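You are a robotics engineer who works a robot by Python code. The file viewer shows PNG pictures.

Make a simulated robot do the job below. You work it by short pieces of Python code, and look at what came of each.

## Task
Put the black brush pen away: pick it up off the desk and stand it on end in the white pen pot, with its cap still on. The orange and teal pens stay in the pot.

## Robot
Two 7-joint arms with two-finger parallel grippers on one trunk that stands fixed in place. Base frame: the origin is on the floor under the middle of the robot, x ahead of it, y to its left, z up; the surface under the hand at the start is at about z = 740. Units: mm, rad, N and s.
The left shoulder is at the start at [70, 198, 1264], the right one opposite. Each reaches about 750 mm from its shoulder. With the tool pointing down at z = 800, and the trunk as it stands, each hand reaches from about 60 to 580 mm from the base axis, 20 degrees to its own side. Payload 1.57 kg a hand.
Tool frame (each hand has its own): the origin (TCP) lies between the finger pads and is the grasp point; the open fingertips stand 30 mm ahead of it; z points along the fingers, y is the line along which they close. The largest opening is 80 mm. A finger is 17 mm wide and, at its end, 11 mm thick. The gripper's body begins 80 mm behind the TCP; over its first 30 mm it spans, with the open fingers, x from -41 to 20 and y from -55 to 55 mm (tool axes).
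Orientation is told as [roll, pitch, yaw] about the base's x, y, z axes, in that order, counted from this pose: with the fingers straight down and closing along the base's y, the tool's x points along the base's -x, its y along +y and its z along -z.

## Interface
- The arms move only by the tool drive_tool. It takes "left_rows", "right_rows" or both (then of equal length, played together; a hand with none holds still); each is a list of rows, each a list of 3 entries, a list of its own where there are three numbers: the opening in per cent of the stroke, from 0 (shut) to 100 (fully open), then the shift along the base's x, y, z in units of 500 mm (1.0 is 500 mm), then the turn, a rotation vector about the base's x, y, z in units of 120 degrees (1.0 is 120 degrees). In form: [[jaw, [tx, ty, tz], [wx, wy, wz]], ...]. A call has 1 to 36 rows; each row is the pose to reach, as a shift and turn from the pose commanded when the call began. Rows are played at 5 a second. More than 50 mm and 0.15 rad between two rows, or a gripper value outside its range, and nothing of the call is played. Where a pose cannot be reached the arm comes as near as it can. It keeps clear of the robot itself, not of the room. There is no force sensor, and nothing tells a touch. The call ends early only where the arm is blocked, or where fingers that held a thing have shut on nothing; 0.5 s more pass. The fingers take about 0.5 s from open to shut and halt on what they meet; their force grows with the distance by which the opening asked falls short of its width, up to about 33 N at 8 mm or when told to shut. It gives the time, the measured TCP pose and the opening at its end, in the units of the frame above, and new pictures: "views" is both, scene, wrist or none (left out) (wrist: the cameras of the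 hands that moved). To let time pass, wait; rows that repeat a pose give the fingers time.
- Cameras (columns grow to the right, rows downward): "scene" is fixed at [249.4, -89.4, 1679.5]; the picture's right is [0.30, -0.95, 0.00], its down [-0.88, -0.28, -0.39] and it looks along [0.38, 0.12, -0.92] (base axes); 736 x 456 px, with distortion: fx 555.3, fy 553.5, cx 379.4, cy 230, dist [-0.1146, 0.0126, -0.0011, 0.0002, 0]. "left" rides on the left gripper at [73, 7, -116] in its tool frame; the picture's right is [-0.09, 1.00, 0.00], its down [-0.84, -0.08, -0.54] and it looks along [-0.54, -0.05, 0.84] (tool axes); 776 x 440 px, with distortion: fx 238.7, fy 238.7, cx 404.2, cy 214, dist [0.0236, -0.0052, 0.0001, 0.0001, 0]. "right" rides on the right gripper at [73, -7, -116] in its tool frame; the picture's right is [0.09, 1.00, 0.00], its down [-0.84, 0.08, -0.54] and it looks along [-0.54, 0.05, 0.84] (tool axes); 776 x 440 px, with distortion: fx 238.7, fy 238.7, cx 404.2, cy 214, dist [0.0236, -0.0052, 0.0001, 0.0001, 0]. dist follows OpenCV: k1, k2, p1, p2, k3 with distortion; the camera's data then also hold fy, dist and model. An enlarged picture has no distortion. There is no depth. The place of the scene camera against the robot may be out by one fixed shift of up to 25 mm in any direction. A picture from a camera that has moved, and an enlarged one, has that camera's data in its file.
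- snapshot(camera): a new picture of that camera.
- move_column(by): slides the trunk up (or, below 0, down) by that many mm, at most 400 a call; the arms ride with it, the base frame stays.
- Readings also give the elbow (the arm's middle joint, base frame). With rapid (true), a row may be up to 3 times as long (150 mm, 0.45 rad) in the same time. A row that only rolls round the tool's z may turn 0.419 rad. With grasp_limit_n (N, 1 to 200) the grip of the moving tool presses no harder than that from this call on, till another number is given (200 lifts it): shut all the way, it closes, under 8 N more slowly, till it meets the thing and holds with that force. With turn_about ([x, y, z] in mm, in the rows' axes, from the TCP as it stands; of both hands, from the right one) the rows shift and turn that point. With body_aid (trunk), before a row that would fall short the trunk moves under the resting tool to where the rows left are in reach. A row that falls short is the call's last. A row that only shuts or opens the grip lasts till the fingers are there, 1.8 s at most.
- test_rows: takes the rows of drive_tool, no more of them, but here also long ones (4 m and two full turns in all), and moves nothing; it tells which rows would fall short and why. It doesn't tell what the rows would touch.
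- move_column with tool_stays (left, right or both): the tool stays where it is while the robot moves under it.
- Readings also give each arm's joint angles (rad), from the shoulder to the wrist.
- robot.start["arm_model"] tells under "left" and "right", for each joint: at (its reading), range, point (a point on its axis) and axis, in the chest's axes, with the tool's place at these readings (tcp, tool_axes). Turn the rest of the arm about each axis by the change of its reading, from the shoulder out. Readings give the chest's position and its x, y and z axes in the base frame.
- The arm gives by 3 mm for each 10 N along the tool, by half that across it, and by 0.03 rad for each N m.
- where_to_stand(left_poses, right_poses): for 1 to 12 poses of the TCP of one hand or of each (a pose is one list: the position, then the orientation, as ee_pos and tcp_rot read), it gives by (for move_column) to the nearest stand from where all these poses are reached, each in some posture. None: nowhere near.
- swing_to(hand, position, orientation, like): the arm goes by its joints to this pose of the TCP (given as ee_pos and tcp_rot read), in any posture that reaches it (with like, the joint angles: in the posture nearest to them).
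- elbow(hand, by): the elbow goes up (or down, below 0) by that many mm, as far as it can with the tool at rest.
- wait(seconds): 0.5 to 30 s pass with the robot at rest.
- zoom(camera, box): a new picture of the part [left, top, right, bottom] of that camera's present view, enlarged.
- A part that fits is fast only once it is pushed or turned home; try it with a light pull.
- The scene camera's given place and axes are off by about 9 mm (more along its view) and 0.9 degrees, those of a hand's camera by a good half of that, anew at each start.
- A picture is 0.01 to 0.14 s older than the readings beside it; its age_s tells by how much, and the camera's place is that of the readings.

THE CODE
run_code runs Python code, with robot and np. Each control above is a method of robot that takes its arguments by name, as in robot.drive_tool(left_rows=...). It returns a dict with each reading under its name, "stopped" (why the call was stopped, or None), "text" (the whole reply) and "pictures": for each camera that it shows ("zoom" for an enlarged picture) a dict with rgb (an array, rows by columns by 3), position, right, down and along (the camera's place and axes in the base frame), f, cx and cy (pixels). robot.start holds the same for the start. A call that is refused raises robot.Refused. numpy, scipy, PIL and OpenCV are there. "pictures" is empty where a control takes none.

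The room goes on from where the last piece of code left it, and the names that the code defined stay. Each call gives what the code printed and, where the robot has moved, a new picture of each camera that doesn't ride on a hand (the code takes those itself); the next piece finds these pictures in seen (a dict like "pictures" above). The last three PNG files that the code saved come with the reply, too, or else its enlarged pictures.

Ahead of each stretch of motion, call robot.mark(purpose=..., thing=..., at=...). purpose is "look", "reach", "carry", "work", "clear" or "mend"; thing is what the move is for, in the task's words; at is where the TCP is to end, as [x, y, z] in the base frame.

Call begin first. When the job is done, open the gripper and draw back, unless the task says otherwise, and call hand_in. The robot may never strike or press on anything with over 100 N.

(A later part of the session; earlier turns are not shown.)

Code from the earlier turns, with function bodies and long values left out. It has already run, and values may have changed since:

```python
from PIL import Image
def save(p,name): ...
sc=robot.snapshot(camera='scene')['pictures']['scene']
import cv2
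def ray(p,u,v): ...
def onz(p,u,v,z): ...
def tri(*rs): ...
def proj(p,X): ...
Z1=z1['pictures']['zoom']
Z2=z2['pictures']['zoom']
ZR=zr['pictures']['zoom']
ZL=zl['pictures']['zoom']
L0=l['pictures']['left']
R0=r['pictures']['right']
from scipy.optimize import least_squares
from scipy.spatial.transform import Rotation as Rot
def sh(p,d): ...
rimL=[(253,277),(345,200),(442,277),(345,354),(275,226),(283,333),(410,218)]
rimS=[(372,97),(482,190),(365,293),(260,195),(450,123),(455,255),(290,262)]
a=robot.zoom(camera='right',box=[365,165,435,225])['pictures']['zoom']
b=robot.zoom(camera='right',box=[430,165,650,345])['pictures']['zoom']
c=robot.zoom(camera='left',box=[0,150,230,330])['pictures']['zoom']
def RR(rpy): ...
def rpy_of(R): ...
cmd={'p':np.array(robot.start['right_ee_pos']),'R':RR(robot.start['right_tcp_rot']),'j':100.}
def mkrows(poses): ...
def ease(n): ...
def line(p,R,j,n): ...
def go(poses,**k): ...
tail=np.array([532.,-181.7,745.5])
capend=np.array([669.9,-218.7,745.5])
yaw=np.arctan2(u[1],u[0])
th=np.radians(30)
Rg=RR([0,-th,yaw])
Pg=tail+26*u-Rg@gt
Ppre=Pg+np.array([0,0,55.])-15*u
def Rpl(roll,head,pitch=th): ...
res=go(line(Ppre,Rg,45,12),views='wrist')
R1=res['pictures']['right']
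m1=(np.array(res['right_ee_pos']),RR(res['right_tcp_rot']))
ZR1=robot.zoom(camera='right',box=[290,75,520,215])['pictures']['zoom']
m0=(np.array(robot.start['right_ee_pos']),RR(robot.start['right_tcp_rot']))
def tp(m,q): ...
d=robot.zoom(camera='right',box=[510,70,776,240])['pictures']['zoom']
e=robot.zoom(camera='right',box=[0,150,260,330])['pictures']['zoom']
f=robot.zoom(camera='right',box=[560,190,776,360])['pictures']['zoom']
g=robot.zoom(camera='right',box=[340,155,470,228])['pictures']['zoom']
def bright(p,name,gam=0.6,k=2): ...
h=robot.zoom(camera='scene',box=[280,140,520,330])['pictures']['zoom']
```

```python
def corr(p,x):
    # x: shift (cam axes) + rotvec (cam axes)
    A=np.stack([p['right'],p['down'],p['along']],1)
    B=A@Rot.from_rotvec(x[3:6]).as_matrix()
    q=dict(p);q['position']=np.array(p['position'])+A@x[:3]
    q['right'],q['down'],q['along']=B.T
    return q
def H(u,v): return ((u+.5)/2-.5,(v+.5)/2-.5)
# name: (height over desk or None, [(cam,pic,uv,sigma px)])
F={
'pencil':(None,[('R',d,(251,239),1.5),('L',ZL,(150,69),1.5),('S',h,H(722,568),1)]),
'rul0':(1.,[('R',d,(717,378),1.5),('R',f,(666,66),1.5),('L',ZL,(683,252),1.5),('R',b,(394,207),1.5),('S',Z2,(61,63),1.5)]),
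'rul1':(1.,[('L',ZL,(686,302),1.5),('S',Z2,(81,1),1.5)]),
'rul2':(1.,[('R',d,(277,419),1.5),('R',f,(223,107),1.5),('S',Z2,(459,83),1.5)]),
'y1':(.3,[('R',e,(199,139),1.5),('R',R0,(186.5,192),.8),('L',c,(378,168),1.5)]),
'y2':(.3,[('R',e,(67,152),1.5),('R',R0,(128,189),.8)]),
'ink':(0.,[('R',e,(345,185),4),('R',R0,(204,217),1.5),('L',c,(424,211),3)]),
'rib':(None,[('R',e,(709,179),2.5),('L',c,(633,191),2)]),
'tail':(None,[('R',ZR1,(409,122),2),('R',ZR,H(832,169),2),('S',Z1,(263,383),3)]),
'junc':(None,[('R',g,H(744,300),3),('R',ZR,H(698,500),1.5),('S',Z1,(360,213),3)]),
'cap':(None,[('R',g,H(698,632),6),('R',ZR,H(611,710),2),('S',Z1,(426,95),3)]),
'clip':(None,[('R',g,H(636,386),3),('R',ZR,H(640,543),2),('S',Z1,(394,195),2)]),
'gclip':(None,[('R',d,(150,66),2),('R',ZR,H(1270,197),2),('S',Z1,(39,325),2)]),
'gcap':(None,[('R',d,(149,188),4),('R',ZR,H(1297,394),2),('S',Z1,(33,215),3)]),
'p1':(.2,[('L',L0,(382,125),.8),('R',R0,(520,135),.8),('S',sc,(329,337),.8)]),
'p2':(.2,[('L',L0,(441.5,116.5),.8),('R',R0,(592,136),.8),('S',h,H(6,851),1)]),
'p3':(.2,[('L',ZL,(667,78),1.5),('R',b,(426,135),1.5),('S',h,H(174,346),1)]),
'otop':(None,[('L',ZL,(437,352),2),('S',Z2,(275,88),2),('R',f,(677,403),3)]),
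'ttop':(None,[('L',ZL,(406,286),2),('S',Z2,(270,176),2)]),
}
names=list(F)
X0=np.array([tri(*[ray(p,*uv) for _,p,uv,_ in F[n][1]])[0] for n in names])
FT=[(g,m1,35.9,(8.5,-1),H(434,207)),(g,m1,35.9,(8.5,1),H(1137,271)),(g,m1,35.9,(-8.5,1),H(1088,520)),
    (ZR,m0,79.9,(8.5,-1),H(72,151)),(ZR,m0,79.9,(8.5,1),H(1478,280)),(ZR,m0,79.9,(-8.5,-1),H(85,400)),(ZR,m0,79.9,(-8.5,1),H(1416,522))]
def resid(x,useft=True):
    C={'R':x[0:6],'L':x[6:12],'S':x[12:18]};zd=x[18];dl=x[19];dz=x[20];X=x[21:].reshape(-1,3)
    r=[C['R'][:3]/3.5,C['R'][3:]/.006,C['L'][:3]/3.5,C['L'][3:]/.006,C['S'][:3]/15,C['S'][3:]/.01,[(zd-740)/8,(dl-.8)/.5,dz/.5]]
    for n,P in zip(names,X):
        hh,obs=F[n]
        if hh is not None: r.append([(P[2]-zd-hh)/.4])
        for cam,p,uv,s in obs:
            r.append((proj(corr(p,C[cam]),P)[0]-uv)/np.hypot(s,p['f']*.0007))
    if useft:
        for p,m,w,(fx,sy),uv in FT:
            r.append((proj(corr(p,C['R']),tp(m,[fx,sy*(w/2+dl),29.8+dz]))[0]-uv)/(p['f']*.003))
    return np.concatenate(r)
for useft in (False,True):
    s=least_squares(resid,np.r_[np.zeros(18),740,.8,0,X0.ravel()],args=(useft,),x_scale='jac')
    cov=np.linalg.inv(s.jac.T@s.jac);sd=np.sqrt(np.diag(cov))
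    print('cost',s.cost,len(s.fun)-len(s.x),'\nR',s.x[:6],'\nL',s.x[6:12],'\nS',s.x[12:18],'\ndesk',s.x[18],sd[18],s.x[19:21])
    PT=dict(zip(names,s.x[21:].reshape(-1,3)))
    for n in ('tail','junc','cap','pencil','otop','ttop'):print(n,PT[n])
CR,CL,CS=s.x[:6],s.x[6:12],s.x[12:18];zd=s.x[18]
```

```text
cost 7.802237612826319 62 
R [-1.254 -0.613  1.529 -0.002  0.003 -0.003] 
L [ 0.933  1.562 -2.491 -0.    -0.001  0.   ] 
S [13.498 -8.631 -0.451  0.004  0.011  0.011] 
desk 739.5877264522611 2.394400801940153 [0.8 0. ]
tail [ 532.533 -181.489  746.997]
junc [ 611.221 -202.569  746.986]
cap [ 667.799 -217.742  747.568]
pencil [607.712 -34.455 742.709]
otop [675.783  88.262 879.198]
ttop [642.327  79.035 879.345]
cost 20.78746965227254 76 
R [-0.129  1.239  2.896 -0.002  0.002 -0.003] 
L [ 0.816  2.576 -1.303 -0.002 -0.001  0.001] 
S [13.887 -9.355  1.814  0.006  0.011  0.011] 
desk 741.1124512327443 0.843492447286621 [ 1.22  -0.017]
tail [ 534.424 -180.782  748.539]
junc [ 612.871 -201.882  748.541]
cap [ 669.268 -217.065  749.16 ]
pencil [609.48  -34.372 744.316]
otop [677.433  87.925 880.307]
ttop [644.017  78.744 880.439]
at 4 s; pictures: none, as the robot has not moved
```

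```python
tail,capend=PT['tail'],PT['cap']
u=(capend-tail);u[2]=0;u/=np.linalg.norm(u)
gt=np.array([2.5,0,26.5])
Pg=tail+26*u-Rg@gt;Pg[2]=772.6
err=m1[0]-cmd['p']
print(Pg,err,np.arctan2(u[1],u[0]))
robot.mark(purpose='reach',thing='black brush pen',at=Pg.round(0).tolist())
res=go(line(Pg-0.7*err,Rg,36,6),views='wrist')
R2=res['pictures']['right'];save(R2,'r2.png')
m2=(np.array(res['right_ee_pos']),RR(res['right_tcp_rot']))
g2=robot.zoom(camera='right',box=[300,135,510,265])['pictures']['zoom'];bright(g2,'g2.png')
print(2*proj(corr(g2,CR),np.array([tail,PT['junc'],capend,PT['clip']])))
```

```text
[ 548.825 -184.665  772.6  ] [-0.911  1.571  0.961] -0.26285041455077407
time: 5.1
left_ee_pos: [377.4, 101.6, 1237.9]
left_tcp_rot: [0.002, 0.003, -0.001]
left_width: 80.1
left_joint angles: [1.899, 0.712, -1.37, 1.653, -1.271, 1.953, -2.117]
left_elbow: [262.8, 340.3, 1333.8]
right_ee_pos: [549.4, -185.7, 773.0]
right_tcp_rot: [-0.006, -0.52, -0.262]
right_width: 28.9
right_joint angles: [1.079, 0.473, -1.78, 0.946, -2.32, 0.696, -1.892]
right_elbow: [271.5, -288.1, 1145.7]
right joints allow a turn about the tool's z of: [5.411, -1.222]
trunk travel left (down, up): [-838.0, 102.0]
chest position: [4.2, 0.6, 1262.2]
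chest axes: [[1.0, 0.0, -0.003], [0.0, 1.0, 0.0], [0.003, 0.0, 1.0]]
stopped None cmd [ 549.463 -185.765  771.927] [ 0.    -0.524 -0.262]
[[809.837 181.472]
 [743.615 602.341]
 [718.74  761.971]
 [672.62  645.27 ]]
at 5 s; pictures: scene, r2.png, g2.png
```

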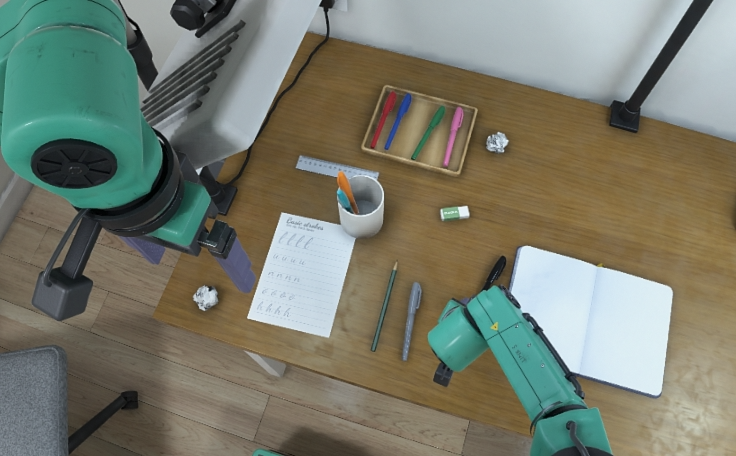

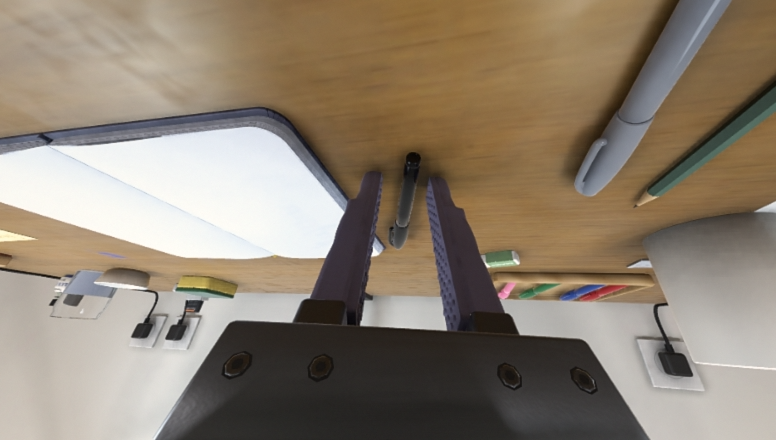

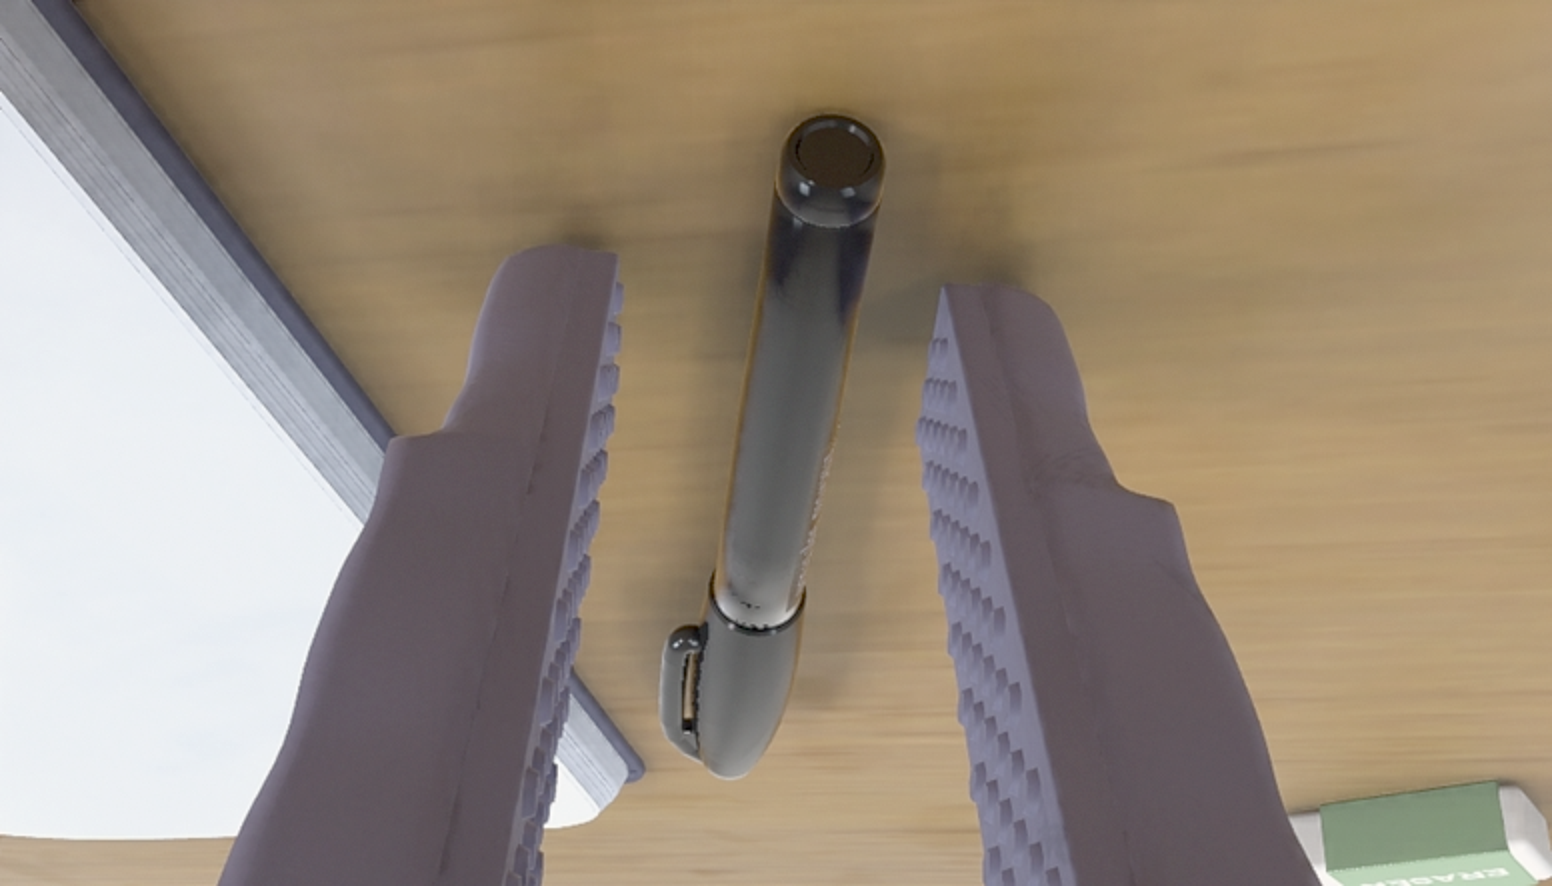

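```python
F['tail'][1].append(('R',g2,H(834,152),1.5));F['tail'][1][0]=('R',ZR1,(409,119),3)
F['junc'][1].append(('R',g2,H(758,592),2));F['cap'][1].append(('R',g2,H(728,760),3));F['clip'][1].append(('R',g2,H(684,641),2))
F['pencil'][1].append(('R',R2,(634,207),.8));F['gclip'][1].append(('R',R2,(601,143),1));F['y1'][1].append(('R',R2,(37,238),1));F['rul2'][1].append(('R',R2,(627,267),1))
s=least_squares(resid,s.x,x_scale='jac')
print('cost',s.cost,len(s.fun)-len(s.x),'\nR',s.x[:6],'\ndesk',s.x[18],s.x[19:21])
PT=dict(zip(names,s.x[21:].reshape(-1,3)))
for n in ('tail','junc','cap','pencil','otop','ttop'):print(n,PT[n],(PT[n]-m2[0])@m2[1])
print('corners',tp(m2,[[8.5,0,30],[-8.5,0,30]]))
CR,CL,CS=s.x[:6],s.x[6:12],s.x[12:18];zd=s.x[18]
```

```text
cost 39.935582538673046 92 
R [-0.577  1.64   1.769 -0.001  0.005 -0.003] 
desk 741.1008895853333 [ 1.411 -0.122]
tail [ 535.759 -179.511  744.455] [27.009  2.549 17.413]
junc [ 613.216 -200.913  747.564] [-44.272   2.163  54.647]
cap [ 668.956 -215.886  749.167] [-95.156   2.303  81.933]
pencil [608.704 -32.675 744.198] [ -1.001 163.363  32.782]
otop [676.952  89.547 880.935] [-98.676 298.479 -69.669]
ttop [643.606  80.454 880.605] [-72.606 280.972 -84.111]
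corners [[ 556.626 -187.824  742.742]
 [ 570.876 -191.645  751.189]]
at 5 s; pictures: none, as the robot has not moved
```

```python
P=cmd['p']+np.array([0.5,1.6,-1.2])
robot.mark(purpose='reach',thing='black brush pen',at=P.round(0).tolist())
res=go([(P,Rg,26),(P,Rg,0)],views='wrist',grasp_limit_n=18)
m3=(np.array(res['right_ee_pos']),RR(res['right_tcp_rot']))
g3=robot.zoom(camera='right',box=[300,135,510,265])['pictures']['zoom'];bright(g3,'g3.png')
```

```text
time: 6.3
left_ee_pos: [377.4, 101.0, 1237.8]
left_tcp_rot: [0.002, 0.003, -0.001]
left_width: 80.1
left_joint angles: [1.899, 0.712, -1.37, 1.653, -1.271, 1.953, -2.119]
left_elbow: [263.5, 338.4, 1335.1]
right_ee_pos: [549.5, -183.5, 769.3]
right_tcp_rot: [0.001, -0.522, -0.265]
right_width: 8.7
right_joint angles: [1.075, 0.466, -1.778, 0.937, -2.325, 0.689, -1.887]
right_elbow: [274.4, -284.6, 1146.1]
right joints allow a turn about the tool's z of: [5.411, -1.222]
trunk travel left (down, up): [-838.0, 102.0]
chest position: [4.0, 0.7, 1262.2]
chest axes: [[1.0, 0.0, -0.0029], [0.0, 1.0, -0.0001], [0.0029, 0.0001, 1.0]]
stopped None cmd [ 549.963 -184.165  770.727] [-0.    -0.524 -0.262]
at 6 s; pictures: scene, g3.png
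```

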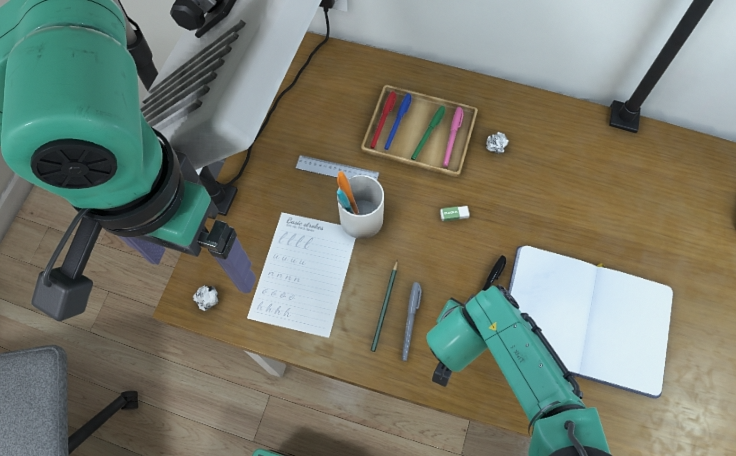

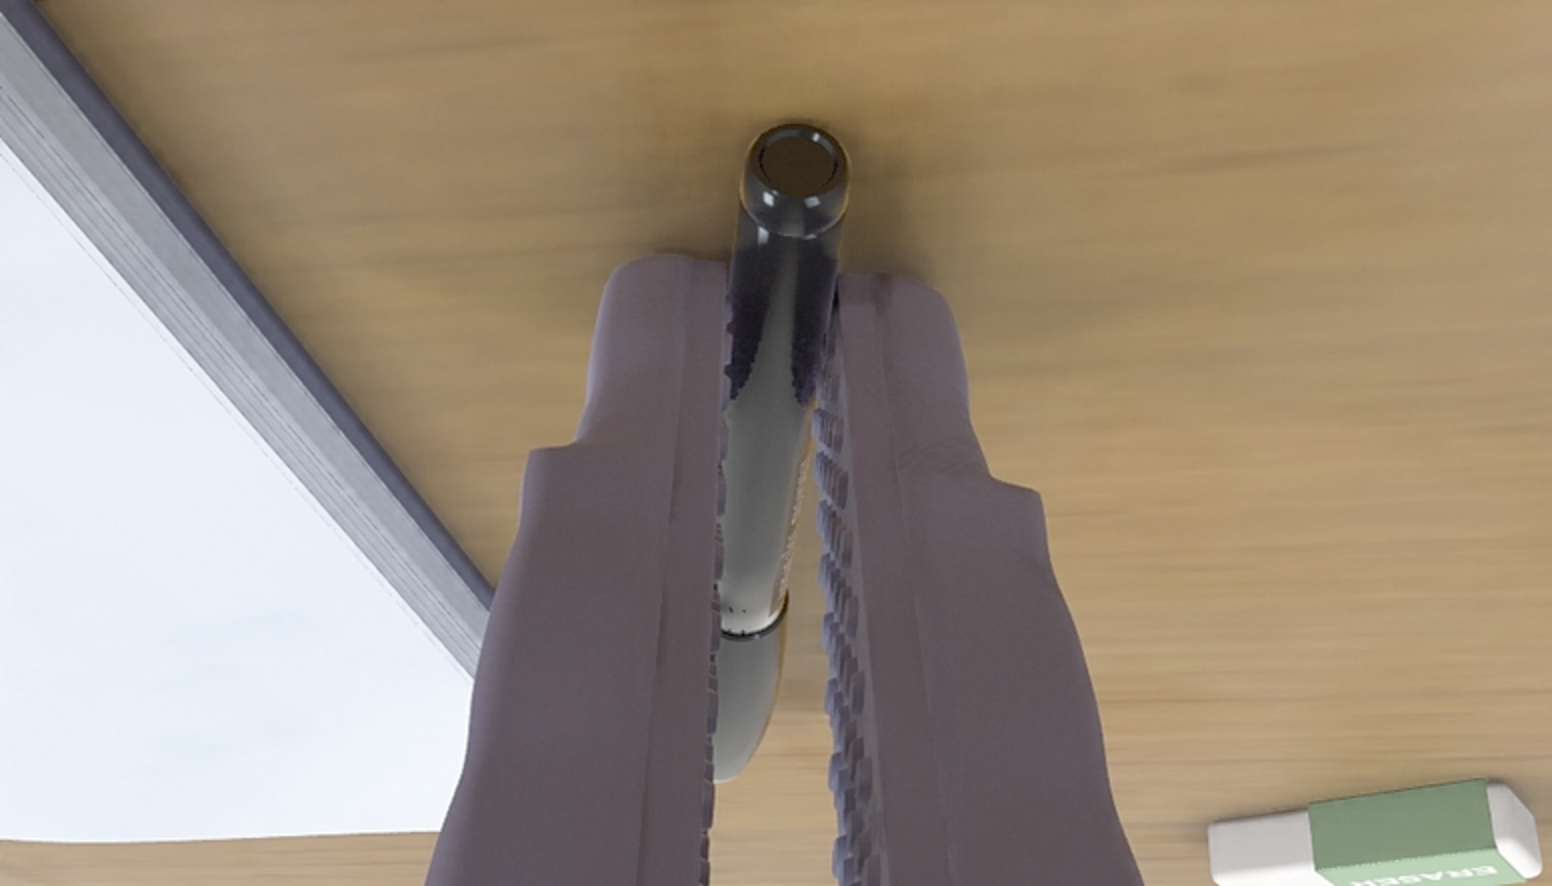

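```python
rimF=[(326,260),(696,235),(600,222),(450,235),(430,273),(520,270),(360,247),(680,227)]
def rimres(x):
    t=np.linspace(0,2*np.pi,2000)
    C=np.stack([x[0]+x[3]*np.cos(t),x[1]+x[3]*np.sin(t),x[2]+0*t],1)
    r=[]
    for p,pts in ((corr(ZL,CL),rimL),(corr(Z2,CS),rimS),(corr(f,CR),rimF)):
        uv=proj(p,C);dist=np.linalg.norm(x[:3]-p['position'])
        for q in pts: r.append(np.linalg.norm(uv-q,axis=1).min()*dist/p['f'])
    return np.array(r)
sp=least_squares(rimres,[666,53,838,39.5],diff_step=1e-4);print(sp.x,np.abs(sp.fun).max())
pot=sp.x
print('floor far edge',[ (z,np.linalg.norm(onz(corr(Z2,CS),372,217,z)[:2]-pot[:2]).round(1)) for z in (741,744,747,750,753)])
print('orange bottom',onz(corr(Z2,CS),352,281,747))
def mkrows(poses):
    out=[];prev=np.zeros(3)
    for p,R,j in poses:
        rv=Rot.from_matrix(R@cmd['R'].T).as_rotvec();n=np.linalg.norm(rv)
        if n>1e-6:
            alt=rv*(1-2*np.pi/n)
            if np.linalg.norm(alt-prev)<np.linalg.norm(rv-prev): rv=alt
        prev=rv
        out.append([float(j),((p-cmd['p'])/500).tolist(),(rv/np.radians(120)).tolist()])
    return out
tT=np.array([26.4,0,16.4]);cT=np.array([-96.5,0,81.5]);vT=(cT-tT)/np.linalg.norm(cT-tT)
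pit=np.arccos(vT[2]);lean=np.radians(10.5)
def Rc(s): return Rot.from_euler('x',s*lean).as_matrix()@Rpl(s*np.pi,yaw*(1-s),th+s*(pit-th))
Rp=Rc(1)
capAbove=np.array([pot[0],pot[1]-13,pot[2]+22])
Pa=capAbove-Rp@cT
def ss(t): t=np.clip(t,0,1);return t*t*(3-2*t)
def trap(t,a=.2):
    t=np.clip(t,0,1);v=1/(1-a)
    return np.where(t<a,v*t*t/(2*a),np.where(t>1-a,1-v*(1-t)**2/(2*a),v*(t-a/2)))
N=34;P0=cmd['p'].copy();carry=[]
for k in range(1,N+1):
    t=k/N
    p=P0.copy();p[:2]+=ss((t-.12)/.88)*(Pa-P0)[:2]
    p[2]+=(Pa-P0)[2]*(1-(1-trap(t/.9,.1))**1.7)
    carry.append((p,Rc(float(trap((t-.08)/.92,.18))),0))
prev=(P0,cmd['R'])
for p,R,_ in carry:
    cp=p+R@cT
    print(p.round(0),cp.round(0),round(np.linalg.norm(cp[:2]-pot[:2])),round(np.linalg.norm(p-prev[0])),round(Rot.from_matrix(R@prev[1].T).magnitude(),3),'cam',(p+R@[73,-7,-116]).round(0),'wr',(p-210*R[:,2]).round(0));prev=(p,R)
print(robot.test_rows(right_rows=mkrows(carry+[(Pa-[0,0,118],Rp,0),(Pa-[0,0,60]-100*Rp[:,2],Rp,0)]))['text'])
```

```text
[667.894  53.079 839.374  39.711] 1.5737853956278638
floor far edge [(741, np.float64(39.4)), (744, np.float64(37.9)), (747, np.float64(36.4)), (750, np.float64(34.9)), (753, np.float64(33.4))]
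orange bottom [672.829  65.188 747.   ]
[ 550. -184.  773.] [ 670. -216.  751.] 269 2 0.0 cam [ 431. -160.  837.] wr [ 449. -157.  955.]
[ 550. -184.  779.] [ 670. -216.  757.] 269 6 0.0 cam [ 431. -160.  843.] wr [ 449. -157.  961.]
[ 550. -184.  790.] [ 670. -216.  767.] 270 10 0.001 cam [ 431. -159.  854.] wr [ 449. -157.  971.]
[ 550. -184.  802.] [ 670. -218.  780.] 271 12 0.017 cam [ 431. -158.  866.] wr [ 448. -157.  984.]
[ 550. -184.  814.] [ 669. -220.  793.] 274 12 0.038 cam [ 431. -155.  877.] wr [ 447. -157.  995.]
[ 551. -182.  826.] [ 668. -224.  805.] 277 12 0.059 cam [ 433. -150.  887.] wr [ 446. -156. 1006.]
[ 552. -179.  837.] [ 667. -227.  818.] 280 12 0.08 cam [ 435. -142.  897.] wr [ 444. -154. 1016.]
[ 554. -175.  848.] [ 666. -231.  829.] 284 12 0.102 cam [ 438. -132.  907.] wr [ 443. -151. 1025.]
[ 557. -170.  859.] [ 663. -235.  840.] 288 12 0.119 cam [ 442. -120.  917.] wr [ 441. -147. 1033.]
[ 559. -164.  869.] [ 660. -237.  849.] 290 12 0.12 cam [ 448. -108.  927.] wr [ 440. -143. 1041.]
[ 562. -157.  879.] [ 657. -237.  856.] 290 12 0.121 cam [454. -96. 938.] wr [ 439. -138. 1048.]
[ 566. -149.  889.] [ 654. -236.  862.] 289 13 0.121 cam [461. -83. 948.] wr [ 439. -132. 1055.]
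[ 569. -141.  898.] [ 651. -233.  867.] 286 13 0.121 cam [469. -71. 960.] wr [ 439. -125. 1061.]
[ 573. -132.  907.] [ 648. -228.  871.] 282 13 0.122 cam [477. -59. 971.] wr [ 439. -118. 1067.]
[ 578. -123.  915.] [ 645. -221.  873.] 276 13 0.122 cam [486. -47. 983.] wr [ 439. -111. 1073.]
[ 582. -114.  923.] [ 642. -213.  875.] 268 13 0.122 cam [494. -36. 995.] wr [ 440. -103. 1078.]
[ 586. -104.  931.] [ 640. -204.  875.] 258 13 0.122 cam [ 503.  -26. 1007.] wr [ 441.  -95. 1082.]
[591. -94. 938.] [ 638. -192.  875.] 247 13 0.123 cam [ 511.  -17. 1019.] wr [ 442.  -87. 1086.]
[595. -84. 944.] [ 637. -180.  874.] 235 13 0.123 cam [ 520.   -8. 1030.] wr [ 443.  -79. 1089.]
[600. -74. 951.] [ 637. -165.  872.] 221 13 0.123 cam [ 528.   -1. 1042.] wr [ 445.  -70. 1092.]
[604. -64. 956.] [ 637. -150.  870.] 205 12 0.124 cam [ 535.    5. 1053.] wr [ 446.  -62. 1094.]
[609. -54. 962.] [ 637. -133.  868.] 189 12 0.124 cam [ 542.   10. 1063.] wr [ 447.  -54. 1096.]
[613. -44. 967.] [ 638. -116.  866.] 172 12 0.124 cam [ 548.   14. 1073.] wr [ 449.  -47. 1097.]
[617. -35. 971.] [640. -98. 864.] 153 11 0.124 cam [ 554.   17. 1081.] wr [ 450.  -39. 1097.]
[621. -26. 975.] [642. -79. 862.] 134 10 0.125 cam [ 559.   18. 1089.] wr [ 451.  -32. 1097.]
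[625. -18. 978.] [645. -60. 860.] 115 10 0.125 cam [ 563.   18. 1095.] wr [ 452.  -26. 1096.]
[628. -10. 980.] [649. -40. 859.] 96 9 0.125 cam [ 566.   16. 1099.] wr [ 453.  -20. 1095.]
[632.  -3. 982.] [652. -21. 859.] 76 8 0.126 cam [ 568.   14. 1102.] wr [ 453.  -16. 1092.]
[634.   3. 983.] [656.  -3. 858.] 57 7 0.121 cam [ 570.   10. 1104.] wr [ 454.  -11. 1089.]
[637.   8. 983.] [660.  12. 859.] 42 6 0.101 cam [ 571.    7. 1103.] wr [ 454.   -8. 1086.]
[638.  12. 983.] [663.  24. 860.] 29 5 0.078 cam [ 572.    5. 1103.] wr [ 455.   -5. 1083.]
[640.  15. 983.] [666.  33. 860.] 20 3 0.056 cam [ 572.    4. 1102.] wr [ 455.   -2. 1081.]
[641.  17. 983.] [667.  38. 861.] 15 2 0.034 cam [ 573.    3. 1101.] wr [ 455.   -1. 1080.]
[641.  18. 983.] [668.  40. 861.] 13 1 0.011 cam [ 573.    3. 1101.] wr [ 455.   -0. 1079.]
every row is in reach
at 6 s; pictures: scene
```

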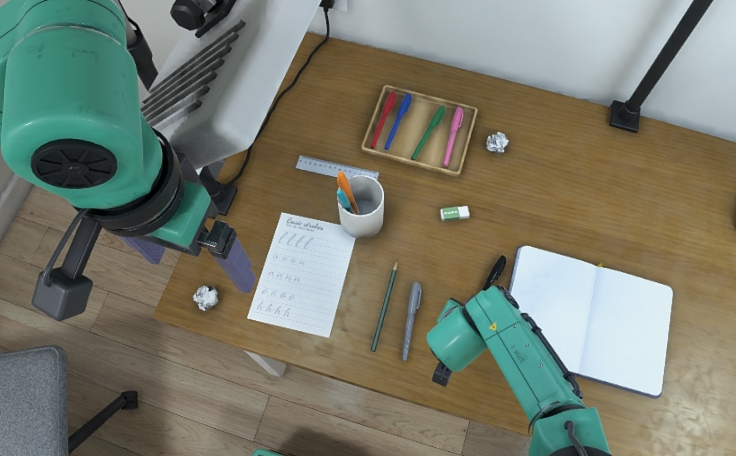

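```python
robot.mark(purpose='carry',thing='black brush pen',at=(Pa-[0,0,114]).round(0).tolist())
res=go(carry,views='wrist')
R4=res['pictures']['right'];save(R4,'r4.png')
m4=(np.array(res['right_ee_pos']),RR(res['right_tcp_rot']))
g4=robot.zoom(camera='right',box=[300,135,510,265])['pictures']['zoom'];bright(g4,'g4.png')
l4=robot.zoom(camera='left',box=[310,170,490,330])['pictures']['zoom'];bright(l4,'l4.png',.8)
```

```text
time: 14.1
left_ee_pos: [376.8, 102.5, 1237.7]
left_tcp_rot: [0.002, 0.003, -0.001]
left_width: 80.1
left_joint angles: [1.899, 0.714, -1.37, 1.655, -1.271, 1.953, -2.117]
left_elbow: [265.2, 340.8, 1339.6]
right_ee_pos: [640.4, 17.1, 983.6]
right_tcp_rot: [-0.363, 1.049, 2.83]
right_width: 8.7
right_joint angles: [1.354, 0.213, -1.712, 1.211, -2.855, 0.894, 1.707]
right_elbow: [314.2, -223.7, 1205.7]
right joints allow a turn about the tool's z of: [1.222, -5.236]
trunk travel left (down, up): [-838.0, 102.0]
chest position: [3.5, 1.3, 1263.9]
chest axes: [[1.0, 0.0, -0.0031], [0.0, 1.0, -0.0005], [0.0031, 0.0005, 1.0]]
stopped None cmd [641.044  17.586 982.732] [-0.377  1.053  2.81 ]
at 14 s; pictures: scene, r4.png, g4.png, l4.png
```

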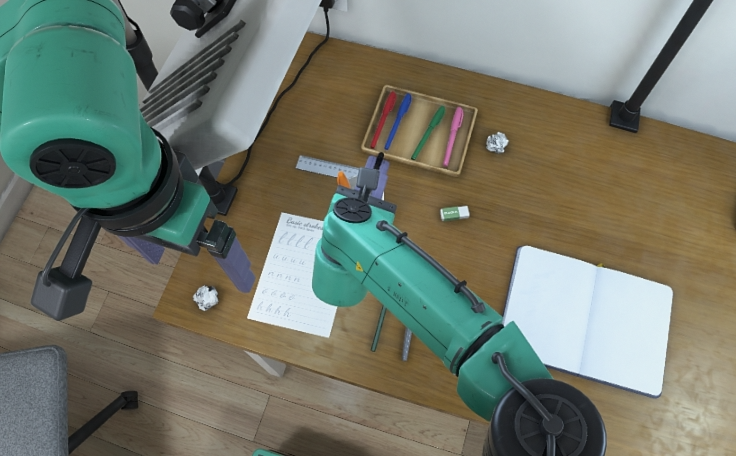

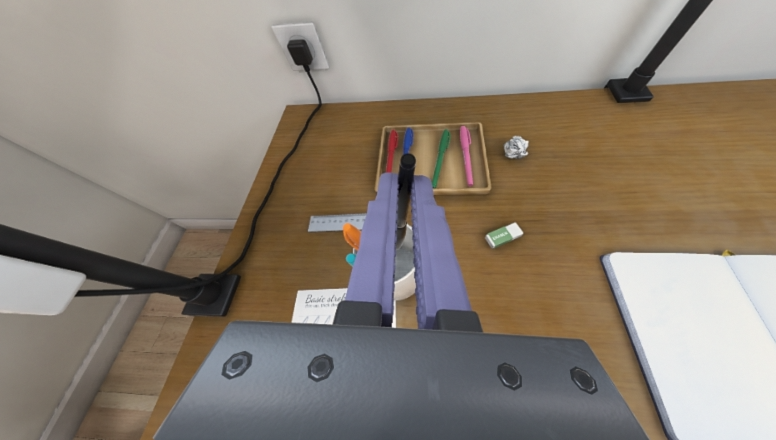

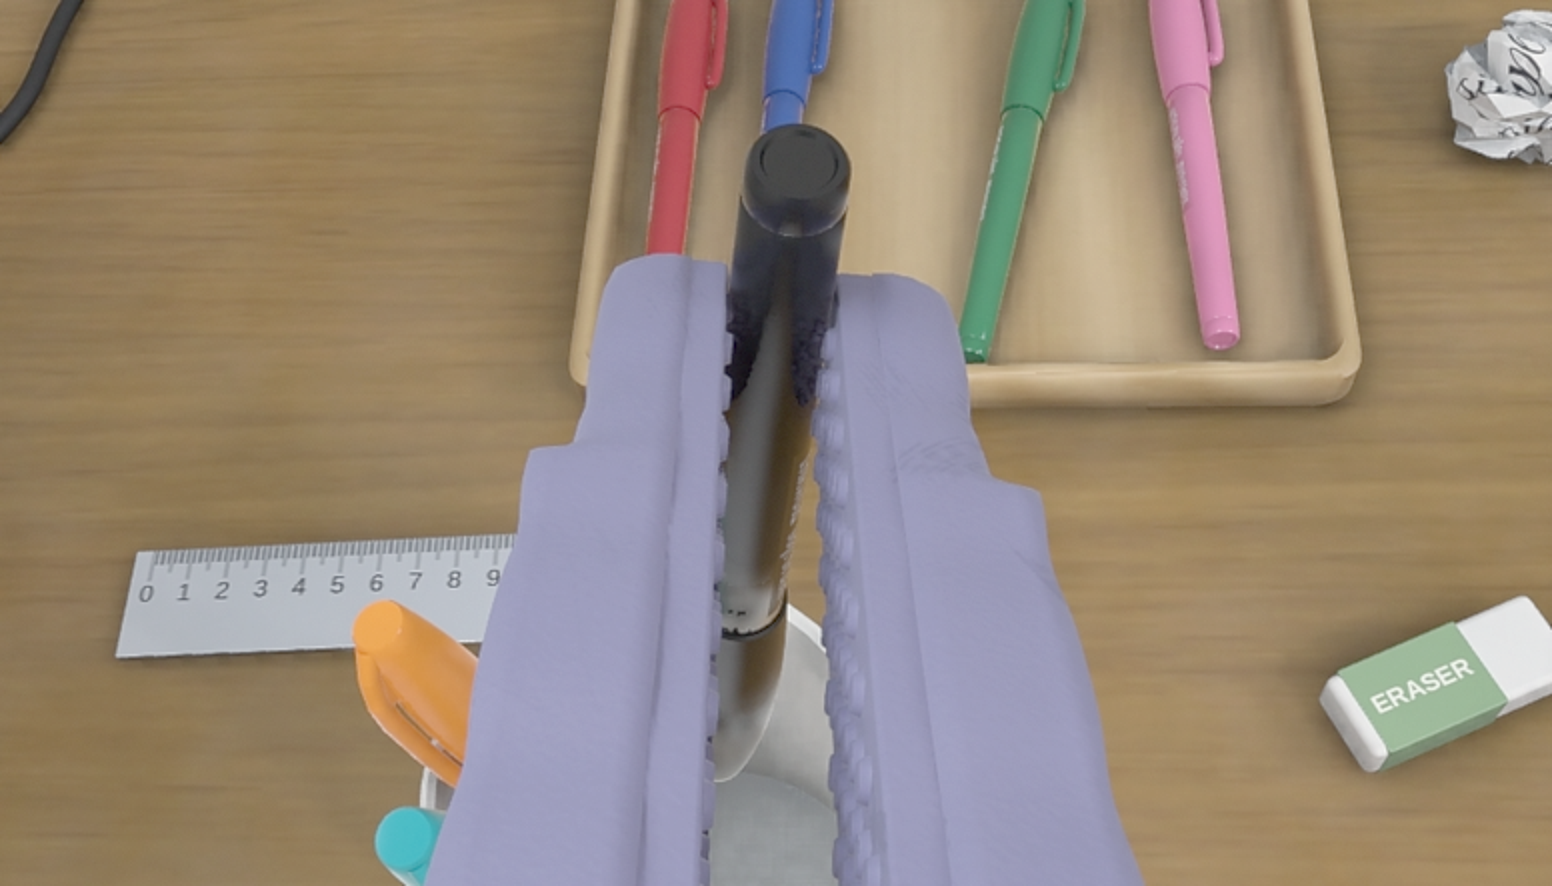

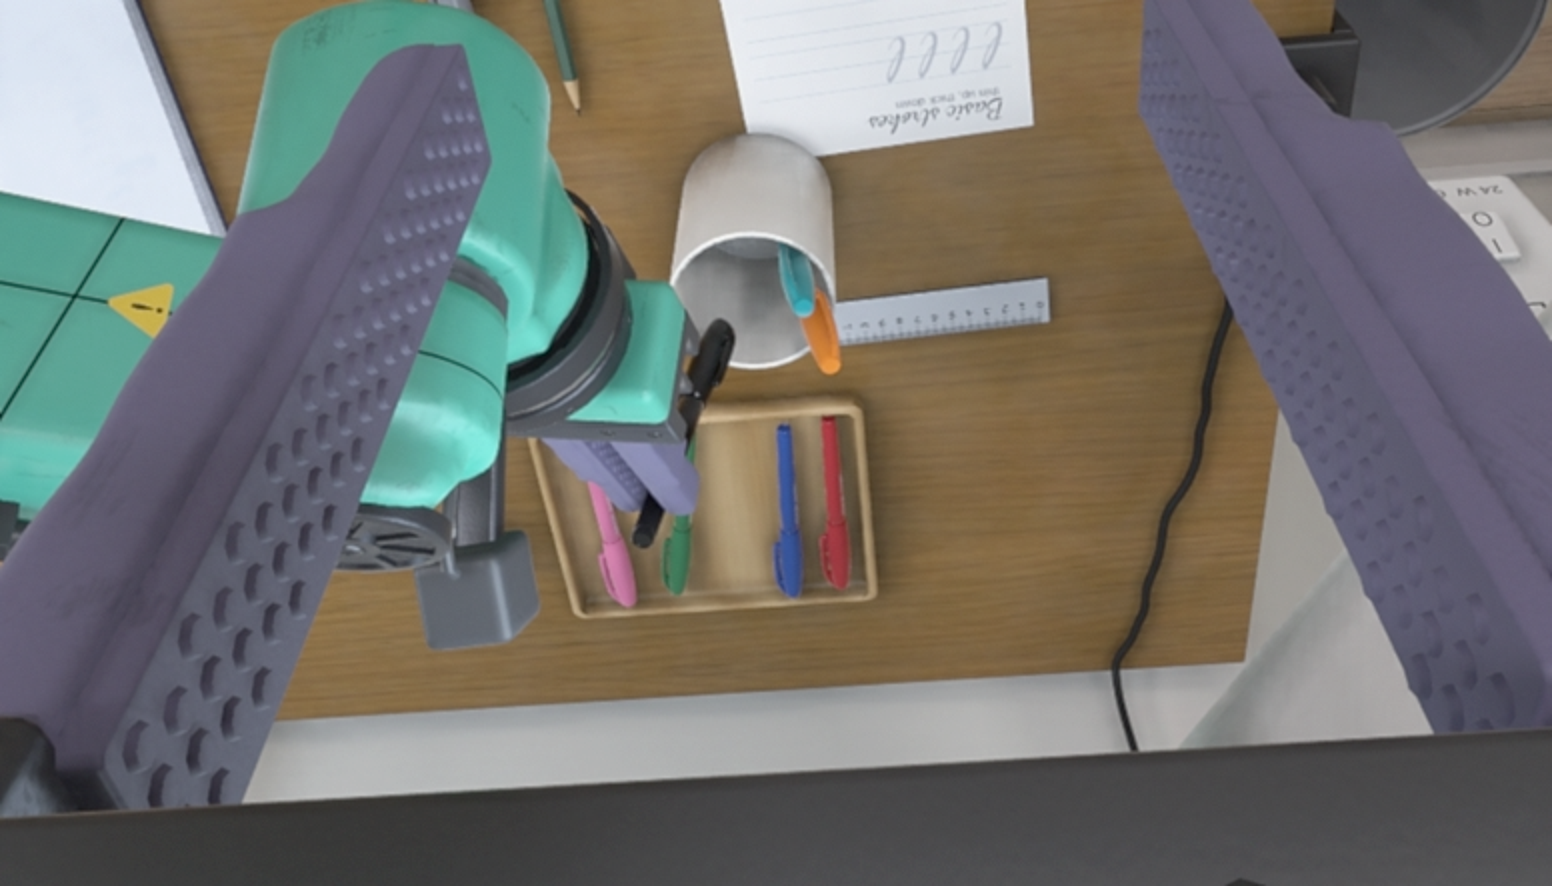

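```python
print('cap pred',2*proj(corr(l4,CL),tp(m4,[cT,tT])),tp(m4,[cT,tT]))
print('tri cap',tri(ray(corr(l4,CL),*H(720,328)),ray(corr(g4,CR),*H(717,762))),'tail',tri(ray(corr(l4,CL),*H(643,538)),ray(corr(g4,CR),*H(798,160))))
print('tops',2*proj(corr(g4,CR),np.array([PT['otop'],PT['ttop'],PT['rul0'],PT['rul1']])))
print(tri(ray(corr(g4,CR),*H(378,626)),ray(corr(f,CR),677,403)),onz(corr(g4,CR),*H(403,838),880.6),onz(corr(g4,CR),*H(116,657),742),PT['rul0'])
k4=robot.zoom(camera='right',box=[310,200,490,320])['pictures']['zoom']
def overlay(p,C,name,extra=[]):
    im=cv2.resize(p['rgb'],None,fx=2,fy=2,interpolation=cv2.INTER_CUBIC)
    t=np.linspace(0,2*np.pi,60)
    for rr,z,col in ((pot[3],pot[2],(255,0,0)),(37,746,(0,0,255))):
        for q in proj(corr(p,C),np.stack([pot[0]+rr*np.cos(t),pot[1]+rr*np.sin(t),z+0*t],1)): cv2.circle(im,tuple((2*q+.5).round().astype(int)),2,col,-1)
    for X in extra:
        cv2.circle(im,tuple((2*proj(corr(p,C),X)[0]+.5).round().astype(int)),4,(255,255,0),-1)
    Image.fromarray(im).save(name)
overlay(k4,CR,'k4.png',[tp(m4,cT)])
```

```text
cap pred [[716.396 330.464]
 [633.711 552.948]] [[666.359  39.142 861.966]
 [667.361  14.534 998.845]]
tri cap (array([666.9,  38.9, 857. ]), [1.8, 1.8]) tail (array([675. ,  15.3, 983.9]), [0.4, 0.4])
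tops [[363.554 629.812]
 [386.948 842.672]
 [106.56  664.347]
 [127.198 558.649]]
(array([676.9,  87.8, 881.4]), [0.8, 0.8]) [644.398  78.297 880.6  ] [736.412 208.162 742.   ] [734.177 209.889 742.18 ]
at 14 s; pictures: k4.png
```

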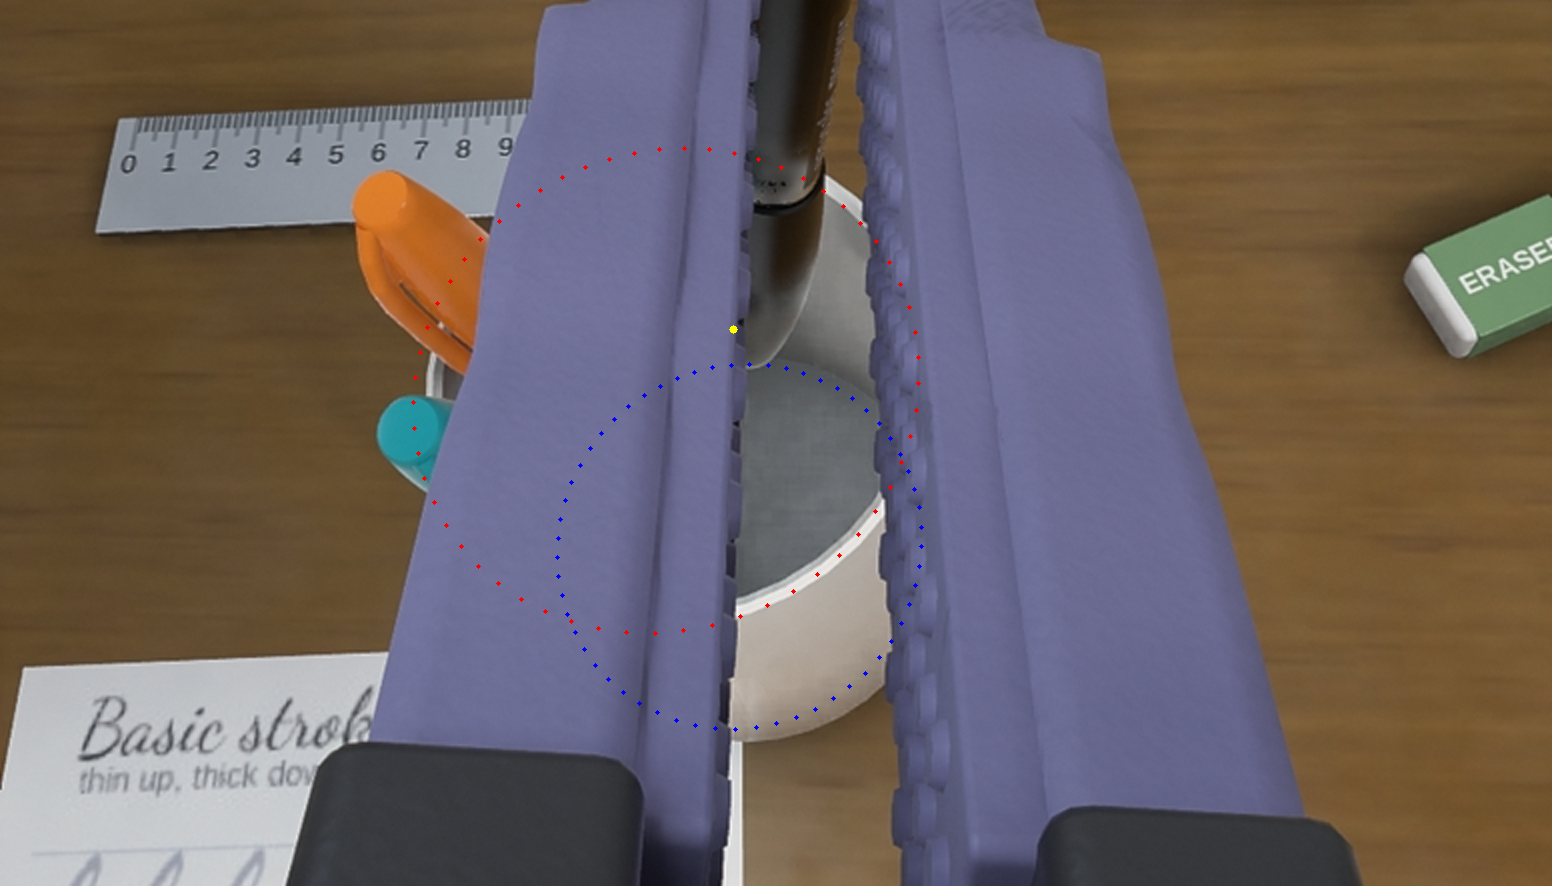

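```python
Rd=Rot.from_euler('z',np.radians(-4)).as_matrix()@Rp
capD=capAbove+np.array([2.5,0.3,-115.5])
Pd=capD-Rd@cT
poses=line(Pd,Rd,0,11)
print(robot.test_rows(right_rows=mkrows(poses))['text'])
robot.mark(purpose='carry',thing='black brush pen',at=Pd.round(0).tolist())
res=go(poses,views='wrist')
m5=(np.array(res['right_ee_pos']),RR(res['right_tcp_rot']));print(tp(m5,[cT,tT]))
g5=robot.zoom(camera='right',box=[300,135,510,265])['pictures']['zoom'];overlay(g5,CR,'g5.png')
l5=robot.zoom(camera='left',box=[340,185,460,265])['pictures']['zoom'];bright(l5,'l5.png',.8)
s5=robot.zoom(camera='scene',box=[305,155,415,250])['pictures']['zoom'];save(s5,'s5.png')
```

```text
every row is in reach
time: 16.7
left_ee_pos: [376.2, 102.5, 1239.2]
left_tcp_rot: [0.002, 0.003, -0.001]
left_width: 80.1
left_joint angles: [1.897, 0.714, -1.372, 1.655, -1.272, 1.951, -2.117]
left_elbow: [265.2, 340.8, 1339.6]
right_ee_pos: [639.8, 20.5, 867.3]
right_tcp_rot: [-0.38, 1.055, 2.745]
right_width: 8.7
right_joint angles: [1.183, -0.195, -2.1, 0.557, -2.885, 0.672, 2.093]
right_elbow: [287.8, -126.6, 1159.8]
right joints allow a turn about the tool's z of: [0.873, -5.061]
trunk travel left (down, up): [-838.0, 102.0]
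chest position: [2.9, 1.2, 1263.9]
chest axes: [[1.0, 0.0, -0.0024], [0.0, 1.0, -0.0007], [0.0024, 0.0007, 1.0]]
stopped None cmd [642.041  19.814 867.232] [-0.377  1.053  2.74 ]
[[668.304  41.337 746.024]
 [666.381  15.963 882.753]]
at 17 s; pictures: scene, g5.png, l5.png, s5.png
```

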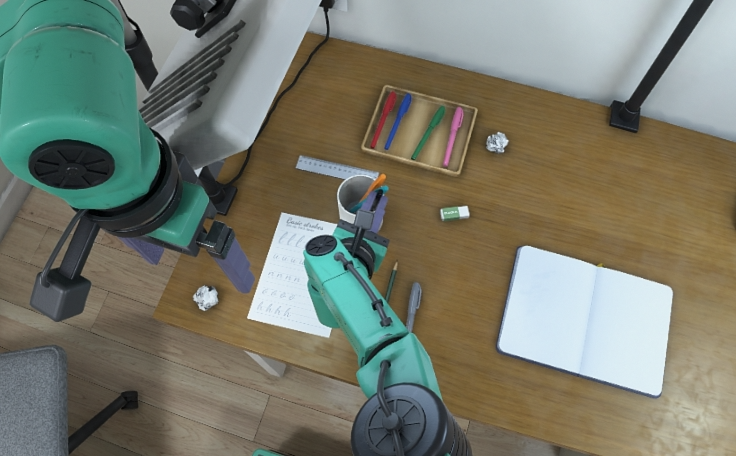

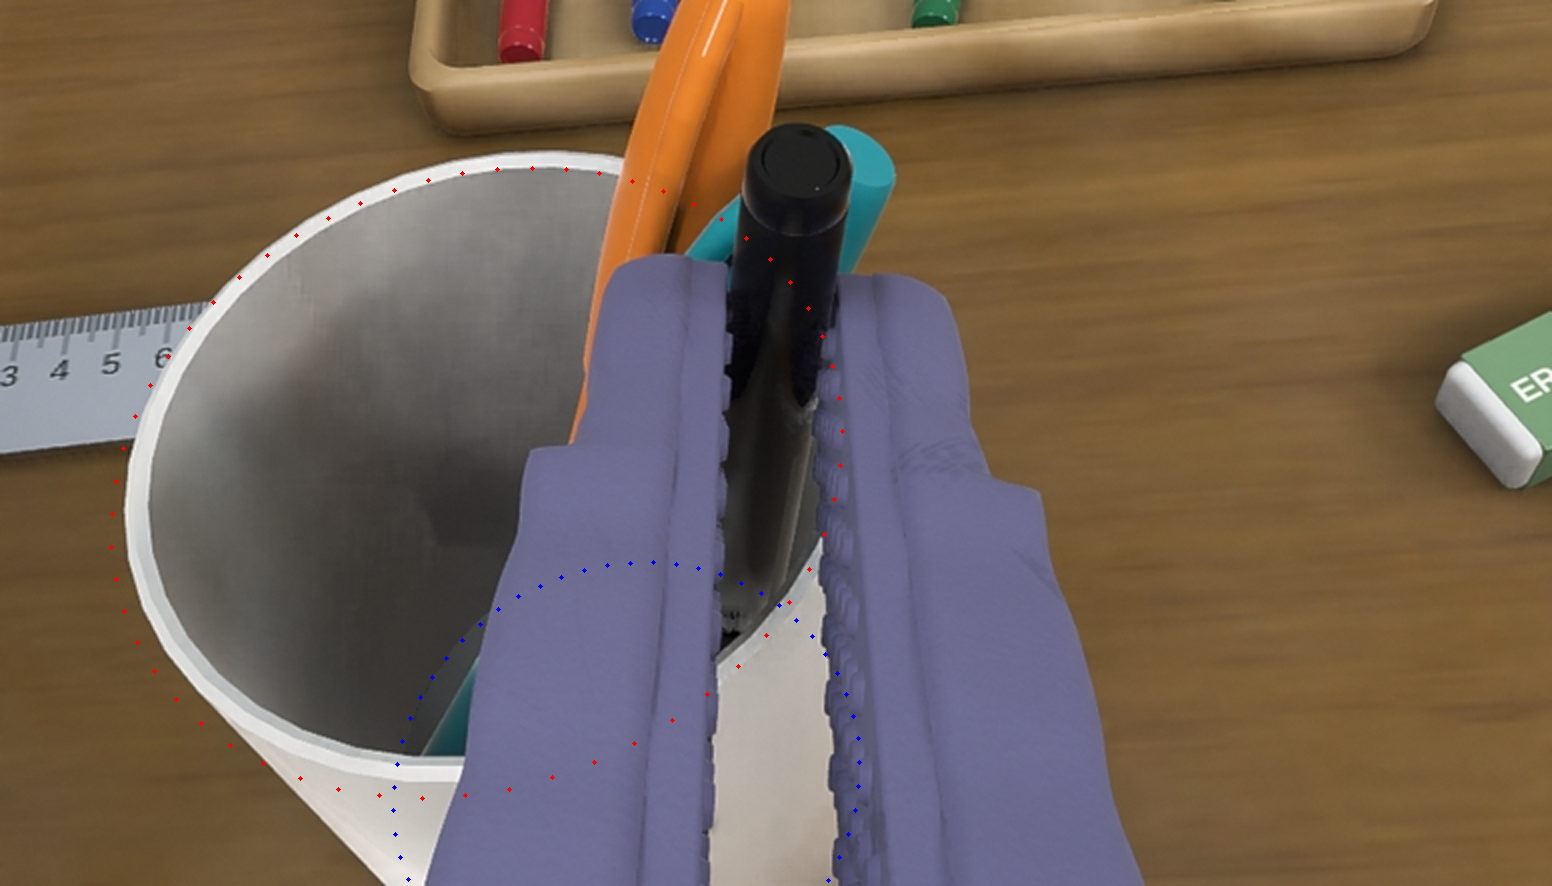

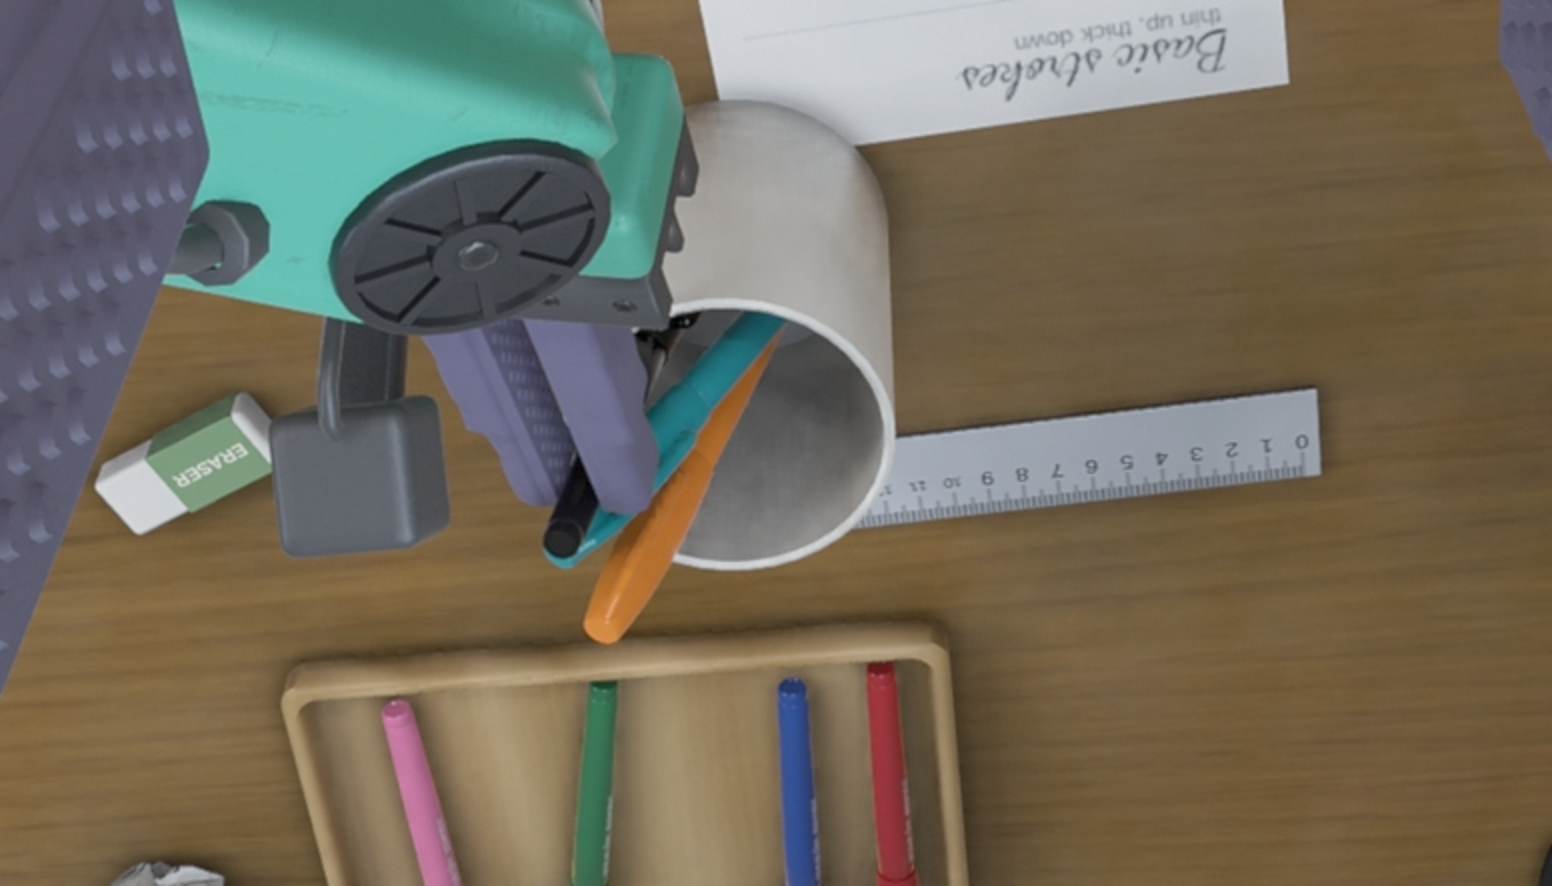

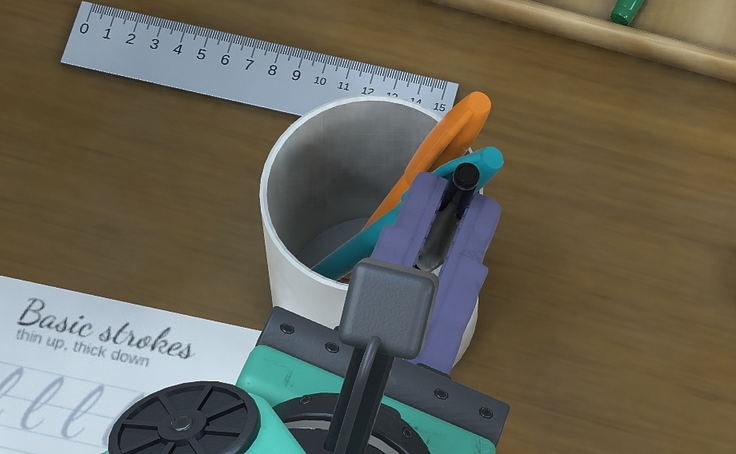

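```python
o_top=tri(ray(corr(l5,CL),*H(603,630)),ray(corr(s5,CS),480,101));t_top=tri(ray(corr(l5,CL),*H(560,553)),ray(corr(s5,CS),493,157),ray(corr(g5,CR),*H(858,157)))
print('orange',o_top,'teal',t_top)
A=Z2['rgb'][60:420,230:530];B=s5['rgb'][60:420,230:530]
D=np.clip(128+2*(A.astype(int)-B.astype(int)),0,255).astype(np.uint8)
Image.fromarray(np.hstack([A,B,D])).resize((1800,720),Image.BICUBIC).save('diff.png')
k5=robot.zoom(camera='right',box=[290,95,490,275])['pictures']['zoom'];bright(k5,'k5.png',.8)
l6=robot.zoom(camera='left',box=[365,200,425,250])['pictures']['zoom'];bright(l6,'l6.png',.7)
```

```text
orange (array([697.3,  22. , 874.4]), [1.2, 1.2]) teal (array([684. ,  11.8, 861.6]), [1.7, 1.1, 2.1])
at 17 s; pictures: diff.png, k5.png, l6.png
```

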